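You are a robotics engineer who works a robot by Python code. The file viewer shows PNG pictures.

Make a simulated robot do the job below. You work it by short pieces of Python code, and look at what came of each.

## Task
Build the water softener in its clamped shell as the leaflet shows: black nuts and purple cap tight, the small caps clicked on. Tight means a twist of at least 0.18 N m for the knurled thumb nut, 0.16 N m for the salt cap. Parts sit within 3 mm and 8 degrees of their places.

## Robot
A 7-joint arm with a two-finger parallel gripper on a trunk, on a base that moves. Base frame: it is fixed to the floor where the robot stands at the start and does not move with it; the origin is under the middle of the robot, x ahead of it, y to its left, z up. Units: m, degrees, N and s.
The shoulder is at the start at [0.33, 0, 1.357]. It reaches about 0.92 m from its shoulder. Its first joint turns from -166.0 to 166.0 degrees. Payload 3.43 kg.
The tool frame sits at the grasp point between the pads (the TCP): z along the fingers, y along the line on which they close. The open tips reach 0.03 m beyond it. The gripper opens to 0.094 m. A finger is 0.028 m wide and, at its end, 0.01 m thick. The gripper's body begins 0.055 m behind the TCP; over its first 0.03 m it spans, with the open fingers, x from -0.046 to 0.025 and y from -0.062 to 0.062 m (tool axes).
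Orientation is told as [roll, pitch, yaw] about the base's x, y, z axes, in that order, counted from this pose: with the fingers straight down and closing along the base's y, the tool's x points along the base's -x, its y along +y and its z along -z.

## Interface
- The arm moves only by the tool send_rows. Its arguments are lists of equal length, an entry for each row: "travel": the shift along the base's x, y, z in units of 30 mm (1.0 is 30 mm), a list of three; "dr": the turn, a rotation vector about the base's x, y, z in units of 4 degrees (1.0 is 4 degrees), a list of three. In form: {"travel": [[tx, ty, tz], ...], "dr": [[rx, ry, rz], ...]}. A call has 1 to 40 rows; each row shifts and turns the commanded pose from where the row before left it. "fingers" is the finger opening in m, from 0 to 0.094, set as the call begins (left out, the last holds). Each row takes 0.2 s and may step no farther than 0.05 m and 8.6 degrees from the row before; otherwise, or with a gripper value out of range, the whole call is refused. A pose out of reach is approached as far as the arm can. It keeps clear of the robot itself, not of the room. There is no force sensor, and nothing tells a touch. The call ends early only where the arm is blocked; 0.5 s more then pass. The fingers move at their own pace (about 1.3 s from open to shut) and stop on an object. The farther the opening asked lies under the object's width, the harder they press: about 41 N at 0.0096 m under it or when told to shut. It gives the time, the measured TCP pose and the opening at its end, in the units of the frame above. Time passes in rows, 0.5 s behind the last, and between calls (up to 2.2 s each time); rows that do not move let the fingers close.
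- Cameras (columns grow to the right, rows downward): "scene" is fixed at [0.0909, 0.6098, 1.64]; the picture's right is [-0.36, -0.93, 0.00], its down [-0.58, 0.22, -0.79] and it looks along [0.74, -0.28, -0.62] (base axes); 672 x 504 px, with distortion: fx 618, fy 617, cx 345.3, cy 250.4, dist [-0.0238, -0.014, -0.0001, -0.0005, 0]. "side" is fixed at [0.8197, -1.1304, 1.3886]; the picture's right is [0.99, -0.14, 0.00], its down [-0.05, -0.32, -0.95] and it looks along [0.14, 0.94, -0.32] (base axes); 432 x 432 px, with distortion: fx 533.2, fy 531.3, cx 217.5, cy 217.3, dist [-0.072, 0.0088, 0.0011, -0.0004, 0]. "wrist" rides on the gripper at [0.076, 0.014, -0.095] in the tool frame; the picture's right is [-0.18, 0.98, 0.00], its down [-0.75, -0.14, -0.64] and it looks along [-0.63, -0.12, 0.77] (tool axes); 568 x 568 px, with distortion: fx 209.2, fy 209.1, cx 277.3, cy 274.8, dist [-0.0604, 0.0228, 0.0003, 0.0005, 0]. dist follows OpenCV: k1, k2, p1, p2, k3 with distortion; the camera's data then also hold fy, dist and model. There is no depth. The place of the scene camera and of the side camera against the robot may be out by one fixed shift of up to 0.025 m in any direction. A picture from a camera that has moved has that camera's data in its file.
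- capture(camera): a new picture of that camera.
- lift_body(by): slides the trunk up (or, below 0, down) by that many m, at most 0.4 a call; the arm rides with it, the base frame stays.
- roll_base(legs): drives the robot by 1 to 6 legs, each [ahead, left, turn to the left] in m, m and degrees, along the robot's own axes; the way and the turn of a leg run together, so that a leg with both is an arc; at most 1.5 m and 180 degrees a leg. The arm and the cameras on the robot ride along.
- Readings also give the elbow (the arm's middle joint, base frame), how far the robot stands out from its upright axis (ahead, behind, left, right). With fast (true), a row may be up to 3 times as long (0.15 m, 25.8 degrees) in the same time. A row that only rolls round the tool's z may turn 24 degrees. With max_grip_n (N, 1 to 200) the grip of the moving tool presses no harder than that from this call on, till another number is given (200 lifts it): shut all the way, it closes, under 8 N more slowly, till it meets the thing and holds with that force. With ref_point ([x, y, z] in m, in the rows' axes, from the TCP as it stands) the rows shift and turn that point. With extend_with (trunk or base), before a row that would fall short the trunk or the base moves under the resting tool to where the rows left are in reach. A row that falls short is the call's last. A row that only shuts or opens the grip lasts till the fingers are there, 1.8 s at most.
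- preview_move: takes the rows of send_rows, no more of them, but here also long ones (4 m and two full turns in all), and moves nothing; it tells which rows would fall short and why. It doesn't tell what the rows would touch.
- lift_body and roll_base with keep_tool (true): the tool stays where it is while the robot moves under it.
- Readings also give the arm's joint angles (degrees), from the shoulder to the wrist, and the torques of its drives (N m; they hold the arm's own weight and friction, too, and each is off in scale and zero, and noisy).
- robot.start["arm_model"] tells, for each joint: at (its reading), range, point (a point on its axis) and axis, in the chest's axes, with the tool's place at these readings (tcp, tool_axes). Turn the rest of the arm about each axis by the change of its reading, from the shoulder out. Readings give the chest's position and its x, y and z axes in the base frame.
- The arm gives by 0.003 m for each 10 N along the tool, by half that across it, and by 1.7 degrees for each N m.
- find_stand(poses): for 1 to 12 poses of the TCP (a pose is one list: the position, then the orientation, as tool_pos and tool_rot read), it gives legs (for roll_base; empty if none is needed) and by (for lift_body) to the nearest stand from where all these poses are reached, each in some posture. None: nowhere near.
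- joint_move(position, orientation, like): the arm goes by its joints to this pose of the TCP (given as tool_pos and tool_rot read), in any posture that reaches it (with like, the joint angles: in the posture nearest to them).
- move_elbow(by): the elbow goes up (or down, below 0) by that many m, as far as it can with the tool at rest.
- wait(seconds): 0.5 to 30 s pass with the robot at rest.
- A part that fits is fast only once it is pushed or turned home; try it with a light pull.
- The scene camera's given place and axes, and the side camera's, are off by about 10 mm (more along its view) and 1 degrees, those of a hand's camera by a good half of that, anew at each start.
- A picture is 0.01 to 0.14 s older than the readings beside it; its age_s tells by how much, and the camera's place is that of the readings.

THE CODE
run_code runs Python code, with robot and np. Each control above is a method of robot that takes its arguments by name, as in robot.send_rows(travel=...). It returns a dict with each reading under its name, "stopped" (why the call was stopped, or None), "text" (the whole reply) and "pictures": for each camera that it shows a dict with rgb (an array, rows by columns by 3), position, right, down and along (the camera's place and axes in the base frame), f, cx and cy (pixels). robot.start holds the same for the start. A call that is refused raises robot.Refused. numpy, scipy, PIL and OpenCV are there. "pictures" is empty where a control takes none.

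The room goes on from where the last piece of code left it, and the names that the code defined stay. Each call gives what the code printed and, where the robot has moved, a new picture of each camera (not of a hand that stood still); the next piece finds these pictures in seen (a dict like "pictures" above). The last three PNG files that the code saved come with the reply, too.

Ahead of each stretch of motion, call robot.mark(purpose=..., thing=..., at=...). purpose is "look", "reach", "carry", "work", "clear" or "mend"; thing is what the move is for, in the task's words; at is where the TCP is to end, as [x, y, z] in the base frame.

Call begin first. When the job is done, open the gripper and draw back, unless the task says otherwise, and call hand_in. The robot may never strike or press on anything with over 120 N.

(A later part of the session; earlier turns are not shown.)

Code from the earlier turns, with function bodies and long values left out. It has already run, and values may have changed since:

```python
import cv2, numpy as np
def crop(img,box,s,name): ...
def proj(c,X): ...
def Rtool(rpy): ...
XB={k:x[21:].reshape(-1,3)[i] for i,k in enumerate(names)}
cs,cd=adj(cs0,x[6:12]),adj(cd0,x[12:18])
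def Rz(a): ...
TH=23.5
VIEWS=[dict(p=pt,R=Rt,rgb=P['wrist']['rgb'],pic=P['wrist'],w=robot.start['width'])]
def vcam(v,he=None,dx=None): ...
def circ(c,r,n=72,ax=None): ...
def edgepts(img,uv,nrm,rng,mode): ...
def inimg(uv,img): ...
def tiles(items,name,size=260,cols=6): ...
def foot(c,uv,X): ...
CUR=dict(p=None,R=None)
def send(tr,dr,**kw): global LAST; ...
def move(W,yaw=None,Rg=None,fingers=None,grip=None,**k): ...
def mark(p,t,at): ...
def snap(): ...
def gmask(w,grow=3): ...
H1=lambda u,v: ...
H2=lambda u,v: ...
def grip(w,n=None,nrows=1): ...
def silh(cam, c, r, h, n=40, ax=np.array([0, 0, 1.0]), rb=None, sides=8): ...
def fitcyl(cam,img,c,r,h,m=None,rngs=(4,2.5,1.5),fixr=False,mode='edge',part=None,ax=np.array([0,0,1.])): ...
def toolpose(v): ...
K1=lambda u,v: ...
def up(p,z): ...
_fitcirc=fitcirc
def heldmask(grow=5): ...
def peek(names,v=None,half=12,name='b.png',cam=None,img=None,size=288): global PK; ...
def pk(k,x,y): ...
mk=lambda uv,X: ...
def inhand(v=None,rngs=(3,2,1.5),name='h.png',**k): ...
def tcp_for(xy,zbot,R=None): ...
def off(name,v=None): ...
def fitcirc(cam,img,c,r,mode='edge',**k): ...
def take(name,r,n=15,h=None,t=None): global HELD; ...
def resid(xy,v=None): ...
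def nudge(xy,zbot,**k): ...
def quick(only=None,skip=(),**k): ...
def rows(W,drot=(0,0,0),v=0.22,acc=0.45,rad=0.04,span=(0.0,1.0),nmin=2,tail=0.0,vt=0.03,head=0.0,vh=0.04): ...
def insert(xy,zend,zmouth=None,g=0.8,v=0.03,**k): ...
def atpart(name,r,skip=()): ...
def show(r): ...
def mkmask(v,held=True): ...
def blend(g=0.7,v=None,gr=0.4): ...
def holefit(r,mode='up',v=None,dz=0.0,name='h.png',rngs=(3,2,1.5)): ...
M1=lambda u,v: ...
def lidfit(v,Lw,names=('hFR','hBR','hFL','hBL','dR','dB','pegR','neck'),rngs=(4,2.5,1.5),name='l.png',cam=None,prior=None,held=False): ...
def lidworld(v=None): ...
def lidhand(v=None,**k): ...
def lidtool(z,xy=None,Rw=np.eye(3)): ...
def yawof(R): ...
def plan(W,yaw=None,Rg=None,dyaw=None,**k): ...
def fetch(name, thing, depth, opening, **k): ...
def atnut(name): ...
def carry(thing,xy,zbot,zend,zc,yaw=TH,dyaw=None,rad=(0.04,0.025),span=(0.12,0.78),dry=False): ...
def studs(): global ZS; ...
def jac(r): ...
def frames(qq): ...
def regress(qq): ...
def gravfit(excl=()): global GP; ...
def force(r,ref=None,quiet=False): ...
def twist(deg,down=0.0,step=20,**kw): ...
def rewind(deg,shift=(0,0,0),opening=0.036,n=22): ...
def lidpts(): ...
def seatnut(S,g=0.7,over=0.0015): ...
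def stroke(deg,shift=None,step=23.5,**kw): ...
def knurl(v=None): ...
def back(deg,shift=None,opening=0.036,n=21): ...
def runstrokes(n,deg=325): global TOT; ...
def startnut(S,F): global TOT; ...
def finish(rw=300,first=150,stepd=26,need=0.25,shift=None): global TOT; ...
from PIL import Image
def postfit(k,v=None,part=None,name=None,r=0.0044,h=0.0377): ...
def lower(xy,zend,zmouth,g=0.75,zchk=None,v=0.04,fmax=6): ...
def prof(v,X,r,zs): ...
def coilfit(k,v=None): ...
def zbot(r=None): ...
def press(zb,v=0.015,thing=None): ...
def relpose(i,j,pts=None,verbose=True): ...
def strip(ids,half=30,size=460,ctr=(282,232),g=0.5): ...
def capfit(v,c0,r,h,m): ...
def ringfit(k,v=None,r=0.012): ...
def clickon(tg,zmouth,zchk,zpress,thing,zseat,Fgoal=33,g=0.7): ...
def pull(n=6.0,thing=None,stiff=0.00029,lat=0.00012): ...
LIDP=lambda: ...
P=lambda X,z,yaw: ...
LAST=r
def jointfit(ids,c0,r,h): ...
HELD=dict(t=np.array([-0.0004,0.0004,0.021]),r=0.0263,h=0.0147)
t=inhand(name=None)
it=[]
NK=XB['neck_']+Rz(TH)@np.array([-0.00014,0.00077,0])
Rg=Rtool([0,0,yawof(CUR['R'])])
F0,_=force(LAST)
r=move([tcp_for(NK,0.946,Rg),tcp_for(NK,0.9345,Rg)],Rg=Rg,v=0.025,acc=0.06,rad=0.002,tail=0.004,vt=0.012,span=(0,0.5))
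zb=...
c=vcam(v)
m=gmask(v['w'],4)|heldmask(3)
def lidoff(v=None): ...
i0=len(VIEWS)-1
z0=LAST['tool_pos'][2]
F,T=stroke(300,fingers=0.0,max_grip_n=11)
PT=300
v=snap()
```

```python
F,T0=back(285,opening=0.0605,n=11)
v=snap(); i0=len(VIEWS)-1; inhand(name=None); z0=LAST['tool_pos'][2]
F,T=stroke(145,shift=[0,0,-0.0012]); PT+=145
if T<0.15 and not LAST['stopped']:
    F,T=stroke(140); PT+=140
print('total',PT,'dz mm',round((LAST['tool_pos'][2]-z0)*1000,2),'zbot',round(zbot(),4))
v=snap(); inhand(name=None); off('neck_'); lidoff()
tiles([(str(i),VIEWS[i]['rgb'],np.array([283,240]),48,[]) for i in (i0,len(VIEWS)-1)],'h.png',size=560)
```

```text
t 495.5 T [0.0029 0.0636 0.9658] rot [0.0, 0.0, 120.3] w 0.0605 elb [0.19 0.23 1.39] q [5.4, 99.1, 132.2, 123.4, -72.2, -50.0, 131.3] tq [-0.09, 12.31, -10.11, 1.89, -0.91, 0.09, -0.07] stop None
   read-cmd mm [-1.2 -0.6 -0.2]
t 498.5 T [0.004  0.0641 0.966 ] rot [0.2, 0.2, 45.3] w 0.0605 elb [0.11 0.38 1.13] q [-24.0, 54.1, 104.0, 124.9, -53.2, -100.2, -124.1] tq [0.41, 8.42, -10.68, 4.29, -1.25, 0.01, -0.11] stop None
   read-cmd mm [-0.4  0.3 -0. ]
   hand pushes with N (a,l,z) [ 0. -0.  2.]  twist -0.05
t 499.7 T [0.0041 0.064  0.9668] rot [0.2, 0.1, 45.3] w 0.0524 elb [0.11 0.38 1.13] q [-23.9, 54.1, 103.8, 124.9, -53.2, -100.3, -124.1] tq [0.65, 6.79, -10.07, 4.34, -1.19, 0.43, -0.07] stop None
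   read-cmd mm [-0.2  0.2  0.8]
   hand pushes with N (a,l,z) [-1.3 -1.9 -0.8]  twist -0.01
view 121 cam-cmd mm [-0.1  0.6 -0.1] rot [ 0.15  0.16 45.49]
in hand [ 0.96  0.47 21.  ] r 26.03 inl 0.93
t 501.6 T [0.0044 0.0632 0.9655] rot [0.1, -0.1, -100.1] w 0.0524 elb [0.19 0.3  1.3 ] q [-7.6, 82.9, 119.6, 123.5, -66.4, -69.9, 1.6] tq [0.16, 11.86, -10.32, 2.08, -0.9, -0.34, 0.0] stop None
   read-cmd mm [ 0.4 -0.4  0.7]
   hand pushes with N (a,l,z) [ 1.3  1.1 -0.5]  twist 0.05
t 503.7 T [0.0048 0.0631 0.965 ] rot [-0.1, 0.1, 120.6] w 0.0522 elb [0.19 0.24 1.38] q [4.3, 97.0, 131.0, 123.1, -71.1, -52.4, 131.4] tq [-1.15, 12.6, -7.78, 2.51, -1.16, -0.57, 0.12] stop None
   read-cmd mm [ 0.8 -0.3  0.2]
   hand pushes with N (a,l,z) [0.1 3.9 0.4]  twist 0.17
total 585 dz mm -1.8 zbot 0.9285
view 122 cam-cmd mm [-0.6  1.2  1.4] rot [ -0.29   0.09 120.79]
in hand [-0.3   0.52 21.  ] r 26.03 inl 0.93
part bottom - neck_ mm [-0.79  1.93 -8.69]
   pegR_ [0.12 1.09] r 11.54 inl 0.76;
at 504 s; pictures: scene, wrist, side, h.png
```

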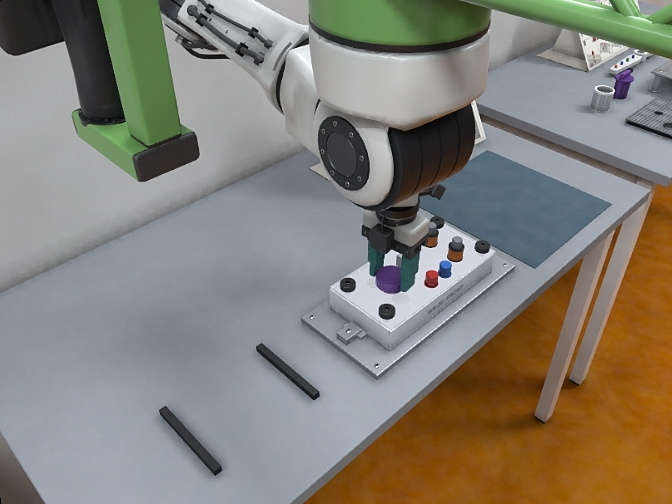

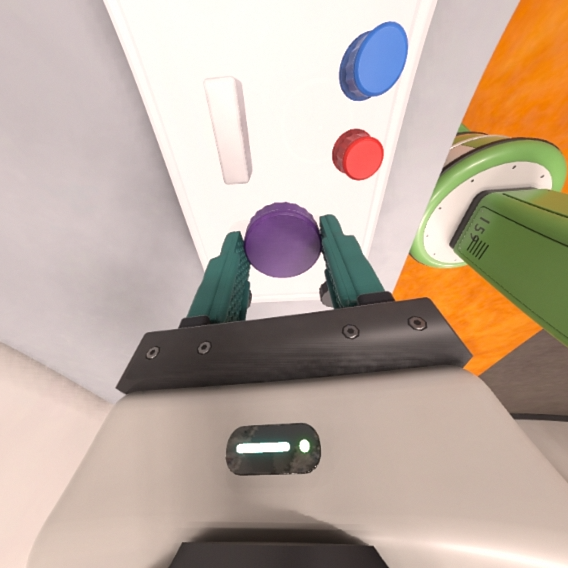

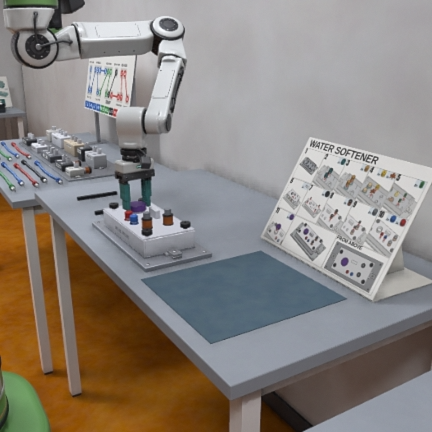

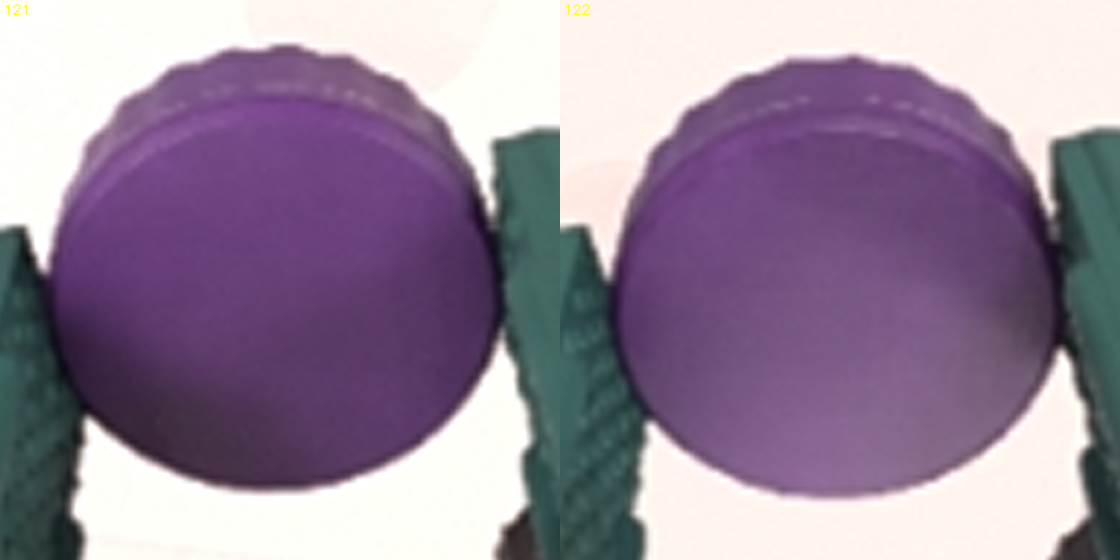

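```python
LIDP3=[XB[k] for k in ['hdA_','hdB_','hdC_','hdD_']]+[up(XB[k],0.9203) for k in ['hdA_','hdD_']]+[q for k,rr,zz in [('pegR_',0.0103,0.9412),('pegB_',0.0103,0.9412),('dR_',0.012,0.9203),('dB_',0.012,0.9203)] for q in circ(up(XB[k],zz),rr,9)[:8]]
relpose(120,122,pts=LIDP3)
i0=len(VIEWS)-1
F,T=stroke(22,step=12); PT+=22; print('yaw lag',round((LAST['tool_rot'][2]-yawof(CUR['R'])+180)%360-180,2))
v=snap(); inhand(name=None)
tiles([(str(i),VIEWS[i]['rgb'],np.array([283,240]),48,[]) for i in (i0,len(VIEWS)-1)],'h.png',size=560)
```

```text
120 -> 122 n 33 rms 0.42 tips moved mm [ 0.1  -0.61 -0.99] turn [-0.08 -0.27  0.43]
t 504.5 T [0.0038 0.0649 0.9658] rot [0.0, 0.2, 98.6] w 0.0522 elb [0.19 0.22 1.39] q [6.4, 99.6, 133.6, 123.3, -71.8, -48.4, 152.0] tq [1.51, 11.67, -10.31, 1.9, -0.97, 0.15, 0.17] stop None
   read-cmd mm [-0.8  0.9  1. ]
   hand pushes with N (a,l,z) [-0.9 -0.4  1.6]  twist 0.23
yaw lag 0.19
view 123 cam-cmd mm [0.2 3.2 1.5] rot [ 0.01  0.39 98.73]
in hand [ 1.8   0.52 21.02] r 25.93 inl 0.97
at 505 s; pictures: scene, wrist, side, h.png
```

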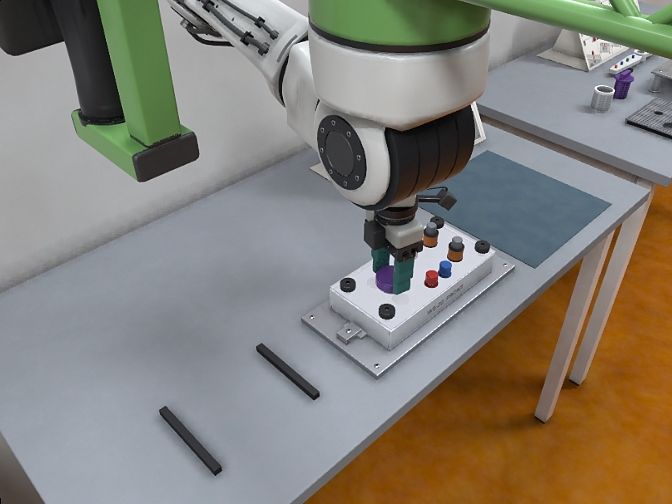

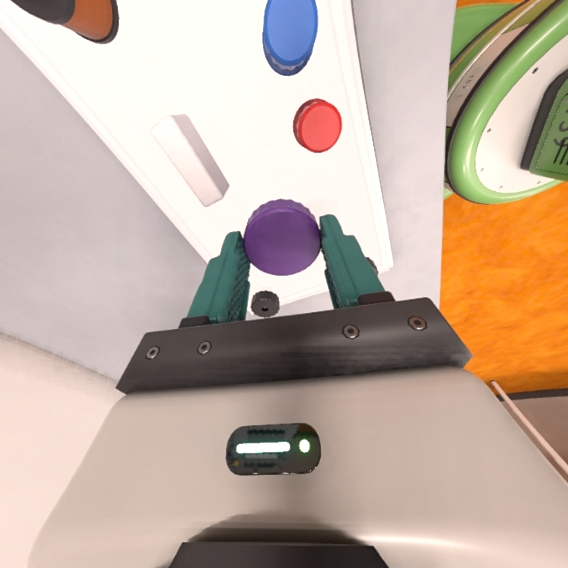

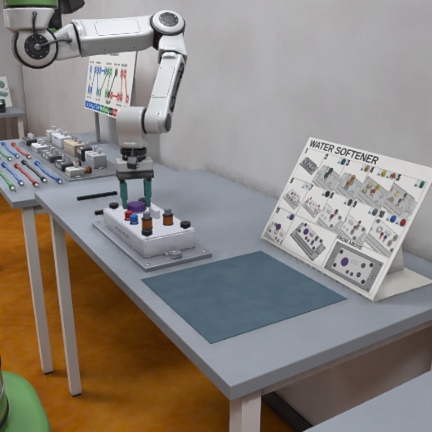

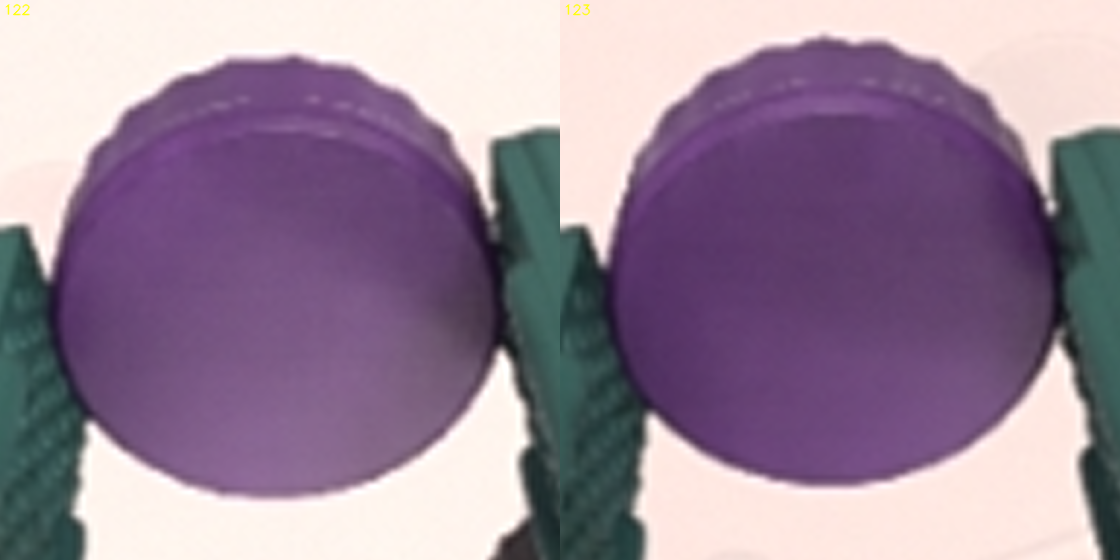

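```python
print(LAST["joints allow a turn about the tool's z of"] if "joints allow a turn about the tool's z of" in LAST else '')
i0=len(VIEWS)-1
r=send([[0,0,0]]*5,[[0,0,0]]*2+[[0,0,-4.0/4]]*3,fingers=0.0,max_grip_n=20); F,T=force(r); PT+=12
print('yaw lag',round((LAST['tool_rot'][2]-yawof(CUR['R'])+180)%360-180,2))
v=snap(); inhand(name=None)
def ribs(i):
    v=VIEWS[i]; p,R=toolpose(v); c=vcam(v)
    f=fitcyl(c,v['rgb'],p+R@HELD['t'],0.0263,0.0155,gmask(v['w'],4),rngs=(4,2,1.5),ax=-R[:,2]); b=f['c']+R[:,2]*0.0155
    d=c['C']-b; a0=np.arctan2(d[1],d[0]); an=a0+np.radians(np.arange(-42,42.1,0.5)); e=np.c_[np.cos(an),np.sin(an),0*an]
    uv=proj(c,b+f['r']*e); nr=proj(c,b+(f['r']+0.001)*e)-uv; sc=np.linalg.norm(nr,axis=1); nr/=sc[:,None]
    ee,s=edgepts(v['rgb'],uv,nr,2,'edge'); rr=((ee-uv)*nr).sum(1)/sc; rr-=np.polyval(np.polyfit(an-a0,rr,3),an-a0)
    best=max((abs(np.mean(rr*np.exp(-1j*n*an))),n) for n in range(16,37)); 
    z=np.mean(rr*np.exp(-1j*24*an)); print(i,'best n',best[1],'amp %.3f'%abs(z),'rib phase in the room %.1f of 15'%((-np.degrees(np.angle(z))/24)%15),'hand yaw %.1f'%yawof(R))
for i in (119,120,121,122,123,124): ribs(i)
tiles([(str(i),VIEWS[i]['rgb'],np.array([283,240]),48,[]) for i in (i0,len(VIEWS)-1)],'h.png',size=560)
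```

```text
[30.0, -360.0]
t 505.9 T [0.0036 0.0634 0.9652] rot [-0.2, -0.1, 87.1] w 0.0526 elb [0.18 0.21 1.41] q [8.7, 101.7, 135.4, 123.4, -72.4, -46.3, 161.9] tq [1.59, 12.21, -8.54, 2.68, -0.9, 0.27, 0.44] stop None
   read-cmd mm [-0.4 -0.5  0.4]
   hand pushes with N (a,l,z) [-2.   0.1 -0.8]  twist 0.49
yaw lag 0.69
view 124 cam-cmd mm [-0.9  1.7  1. ] rot [-0.23 -0.12 87.16]
in hand [ 1.45  0.62 20.99] r 25.78 inl 0.97
119 best n 24 amp 0.114 rib phase in the room 0.4 of 15 hand yaw 60.4
120 best n 24 amp 0.117 rib phase in the room 0.7 of 15 hand yaw 120.4
121 best n 24 amp 0.120 rib phase in the room 0.4 of 15 hand yaw 45.5
122 best n 24 amp 0.104 rib phase in the room 0.4 of 15 hand yaw 120.8
123 best n 24 amp 0.114 rib phase in the room 14.9 of 15 hand yaw 98.7
124 best n 24 amp 0.122 rib phase in the room 0.1 of 15 hand yaw 87.2
at 506 s; pictures: scene, wrist, side, h.png
```

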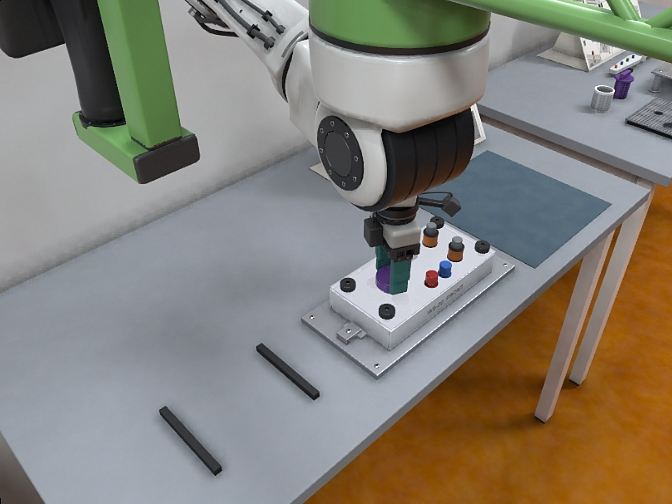

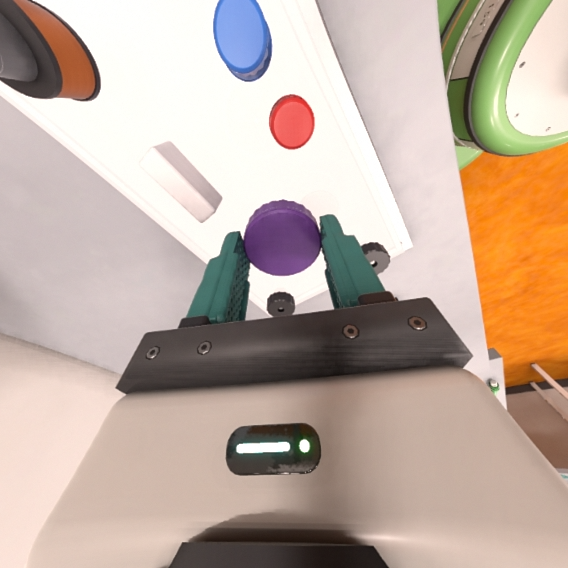

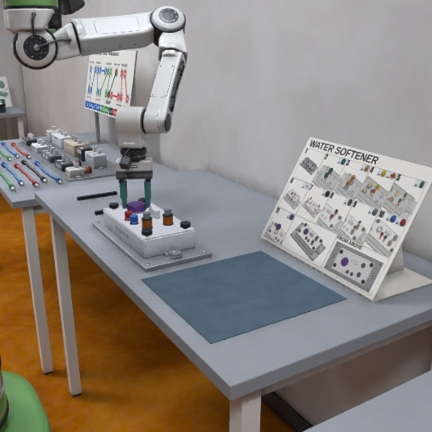

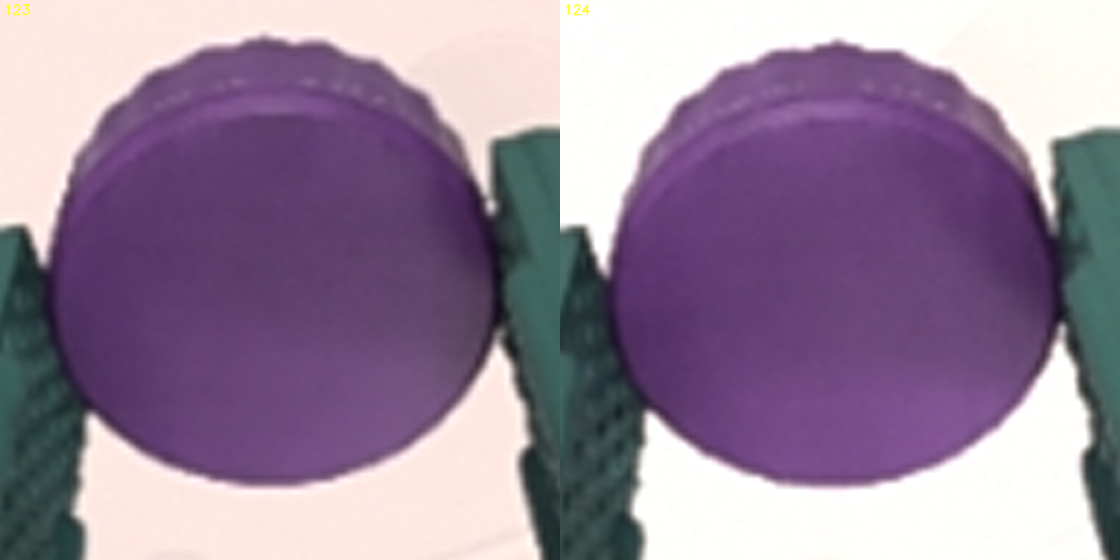

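```python
end=up(CUR['p']+Rz(TH)@np.array([0.0,0.06,0]),1.12)
mark('clear','purple salt cap',end)
r=grip(0.066); force(r); HELD=None
move([up(CUR['p'],1.05),end],v=0.18,acc=0.4,rad=0.04)
v=snap(); c=vcam(v)
crop(v['rgb'],(84,0,484,330),3,'a.png')
s=robot.capture(camera='scene')['pictures']['scene']; crop(s['rgb'],(290,195,530,385),5,'b.png')
s=robot.capture(camera='side')['pictures']['side']; crop(s['rgb'],(85,185,220,275),9,'c.png')
```

```text
t 507.3 T [0.0053 0.0653 0.965 ] rot [-0.1, 0.0, 86.3] w 0.0663 elb [0.18 0.21 1.41] q [8.7, 101.6, 135.5, 123.2, -72.5, -46.0, 162.8] tq [0.81, 12.15, -8.59, 1.28, -0.94, -0.02, 0.02] stop None
   read-cmd mm [0.4 1.9 0.2]
   hand pushes with N (a,l,z) [-0.5  0.6 -0. ]  twist 0.07
t 508.9 T [0.0035 0.0937 1.0851] rot [-0.2, 0.1, 86.3] w 0.0663 elb [0.16 0.28 1.51] q [-3.9, 116.7, 122.9, 135.5, -87.4, -48.7, 172.3] tq [0.68, 10.37, -8.28, 0.2, -0.76, -0.04, -0.03] stop None
   read-cmd mm [ 11.3 -27.8 -34.9]
view 125 cam-cmd mm [ 11.9 -25.9 -35.1] rot [-0.19 -0.06 86.5 ]
at 509 s; pictures: scene, wrist, side, a.png, b.png, c.png
```

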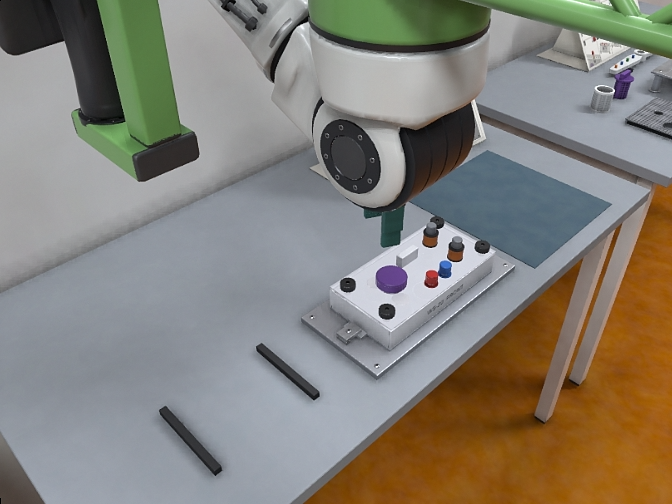

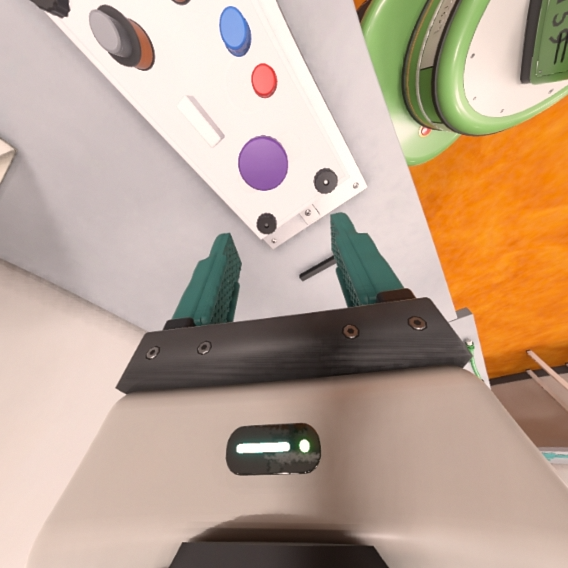

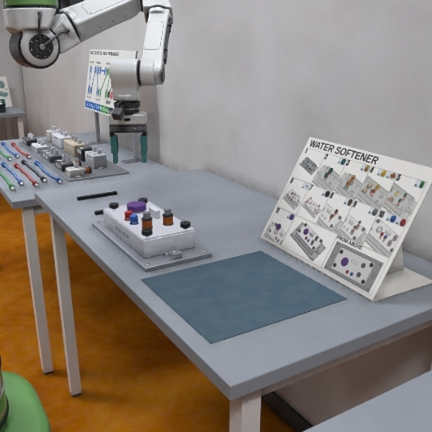

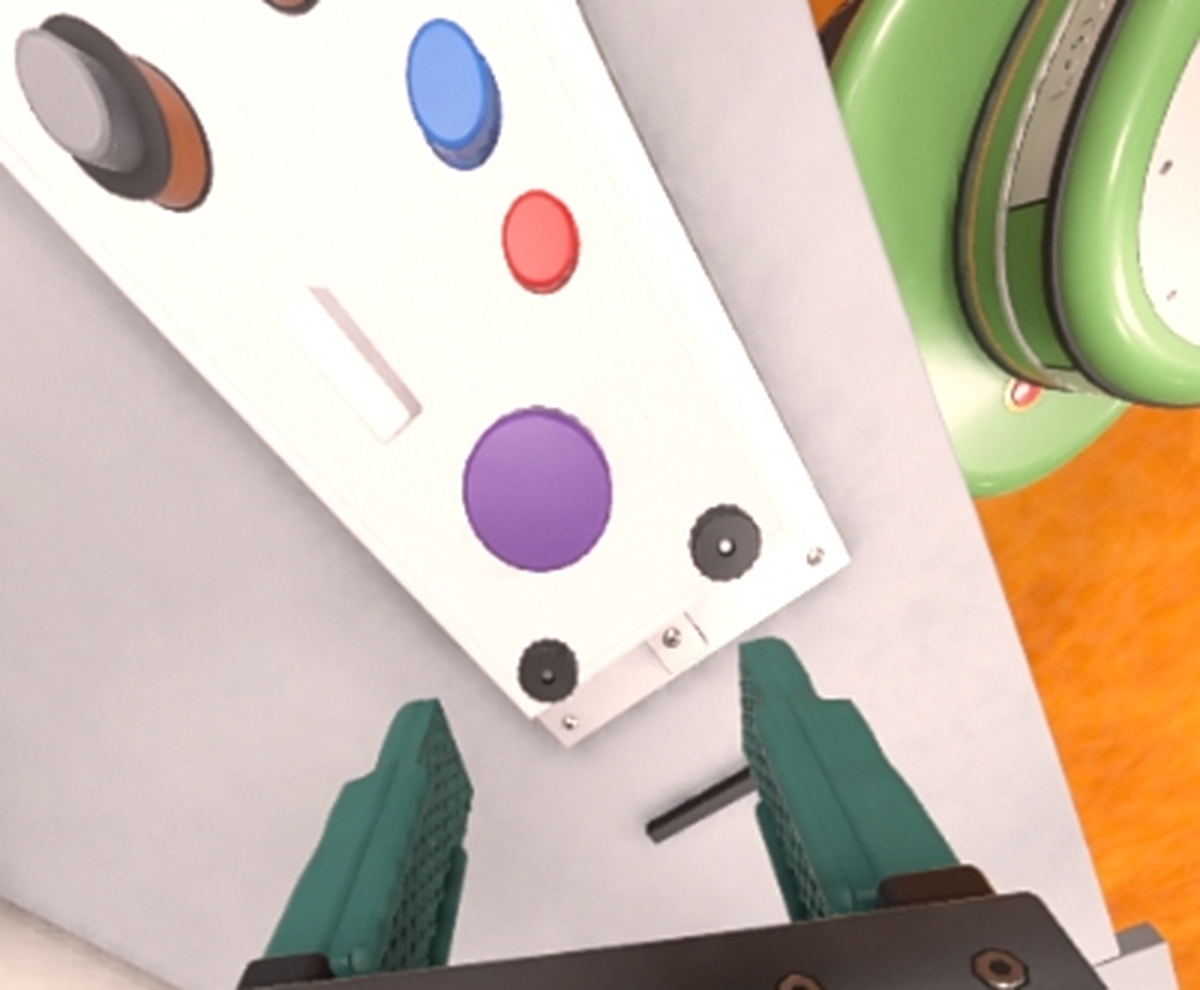

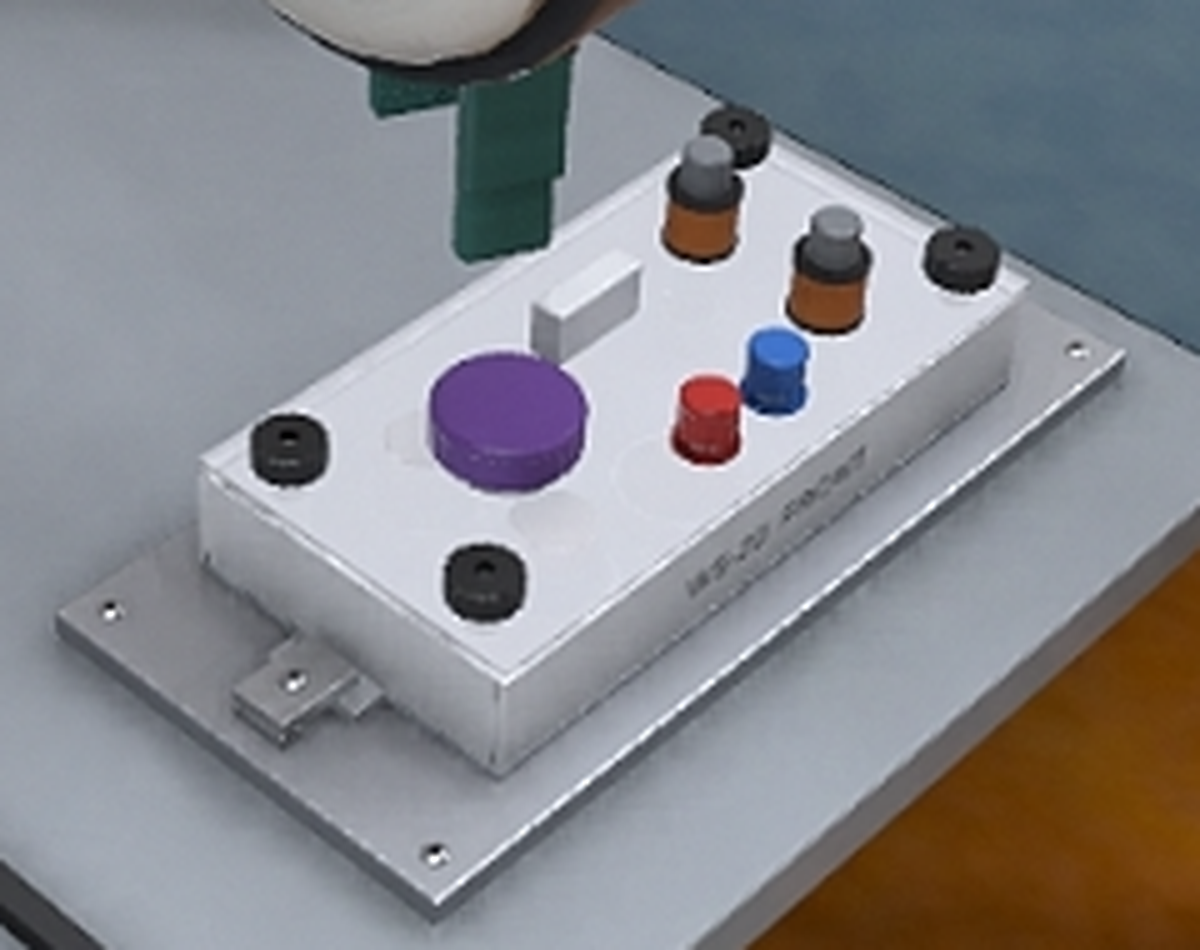

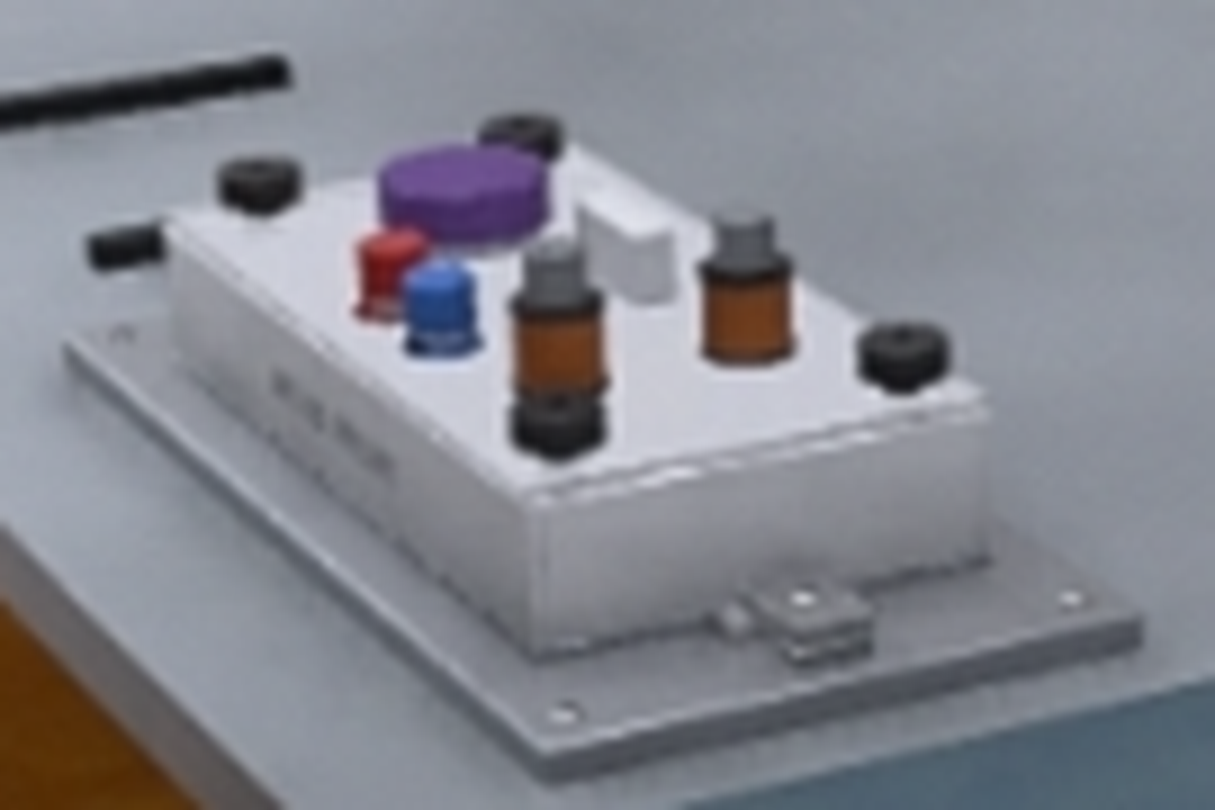

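```python
print(LAST['text'])
v=VIEWS[-1]; c=vcam(v); lidoff()
for zt in (0.940,0.942,0.944,0.9465):
    f=fitcyl(c,v['rgb'],up(XB['neck_'],zt),0.0263,0.0155,gmask(v['w'],4),rngs=(3,2,1.5)); print(zt,'purple',np.round((f['c']-XB['neck_'])@Rz(TH)*1000,2)[:2],'r %.2f inl %.2f'%(f['r']*1000,f['inl']))
s=robot.capture(camera='side')['pictures']['side']; sc_=robot.capture(camera='scene')['pictures']['scene']
X=XB['neck_']
tiles([('side',s['rgb'],proj(cd,X)[0],20,[proj(cd,silh(cd,up(X,0.942),0.0263,0.0155))[::3]]),('scene',sc_['rgb'],proj(cs,X)[0],28,[proj(cs,silh(cs,up(X,0.942),0.0263,0.0155))[::3]])],'a.png',size=560)
crop(s['rgb'],(255,130,432,305),7,'b.png')
im=np.rot90(np.array(VIEWS[81]['rgb'])[335:430,40:150],2); Image.fromarray(im.astype(np.uint8)).resize((880,760),Image.LANCZOS).save('c.png')
```

```text
clock: 508.9
tool_pos: [0.7798, 0.2853, 1.0851]
tool_rot: [-0.2, 0.1, 86.3]
width: 0.0663
joint angles: [-3.9, 116.7, 122.9, 135.5, -87.4, -48.7, 172.3]
joint torques: [0.68, 10.37, -8.28, 0.2, -0.76, -0.04, -0.03]
elbow: [0.8518, 0.5223, 1.5084]
out of reach, approached as far as the arm can: row 6 (row 6: the arm would meet the robot's body; short by 0.02 m and 0.0 degrees)
joints allow a turn about the tool's z of: [0.0, -350.0]
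trunk travel left (down, up): [-0.554, 0.056]
robot x, y, heading: [0.2343, 0.2625, 23.5]
stands out: [0.751, 0.45, 0.337, 0.345]
chest position: [0.536, 0.3947, 1.3606]
chest axes: [[0.9182, 0.3961, -0.0002], [-0.3961, 0.9182, 0.0], [0.0002, 0.0001, 1.0]]
   pegR_ [-0.41  2.08] r 11.15 inl 0.97;   post1_ [0.38 1.01] r 13.75 inl 0.94;   SFL [ 0.59 -0.15] r 12.98 inl 1.00;   SBL [ 0.34 -0.15] r 12.83 inl 1.00;
0.94 purple [0.21 1.61] r 26.44 inl 1.00
0.942 purple [-0.17  1.35] r 26.22 inl 0.99
0.944 purple [-0.55  1.07] r 26.00 inl 0.96
0.9465 purple [-1.02  0.74] r 25.72 inl 1.00
at 509 s; pictures: a.png, b.png, c.png
```

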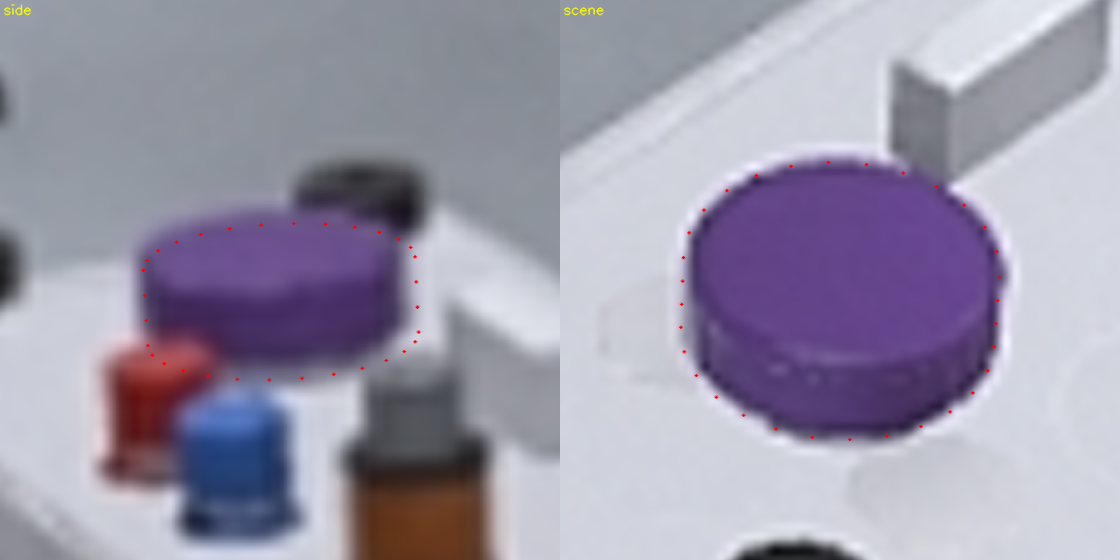

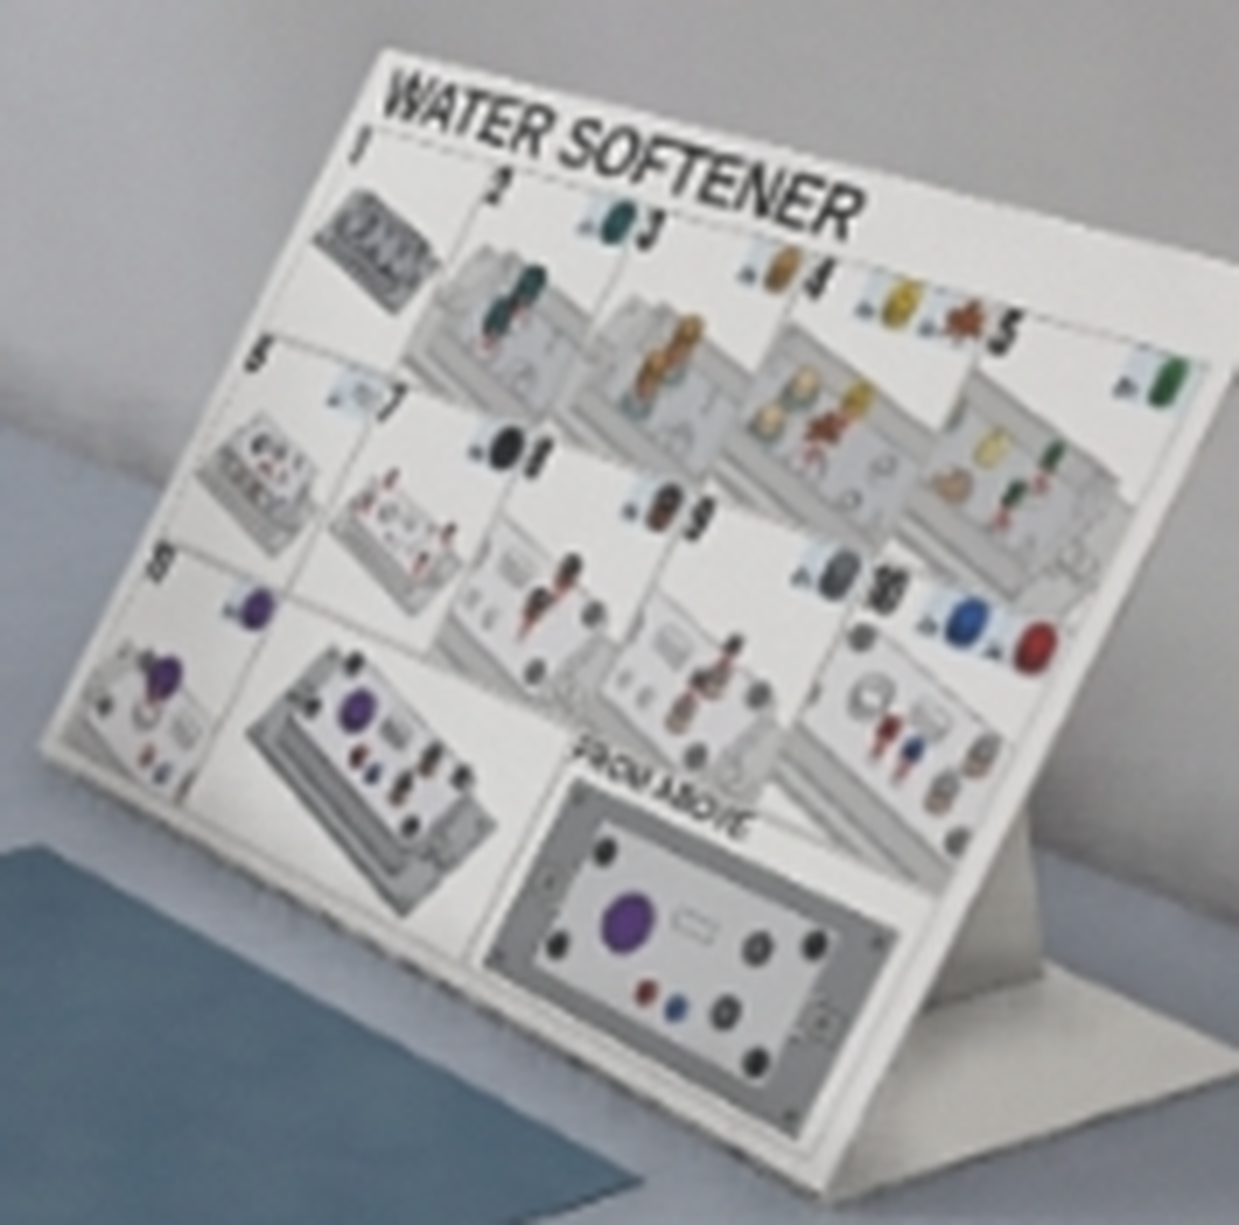

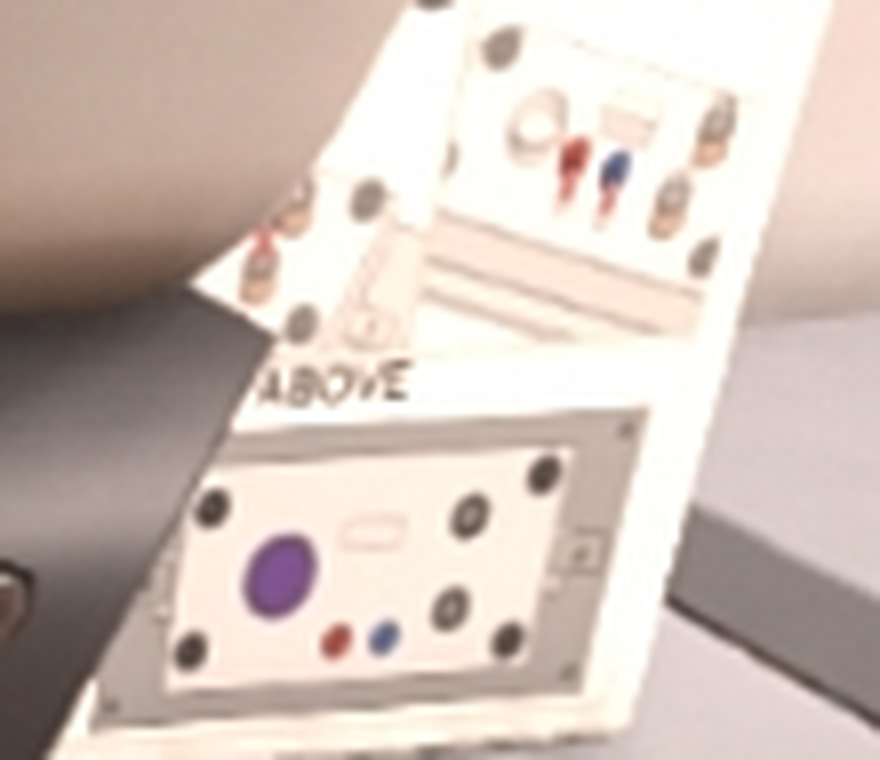

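Request:
hand_in()

```text
Handed in.
```

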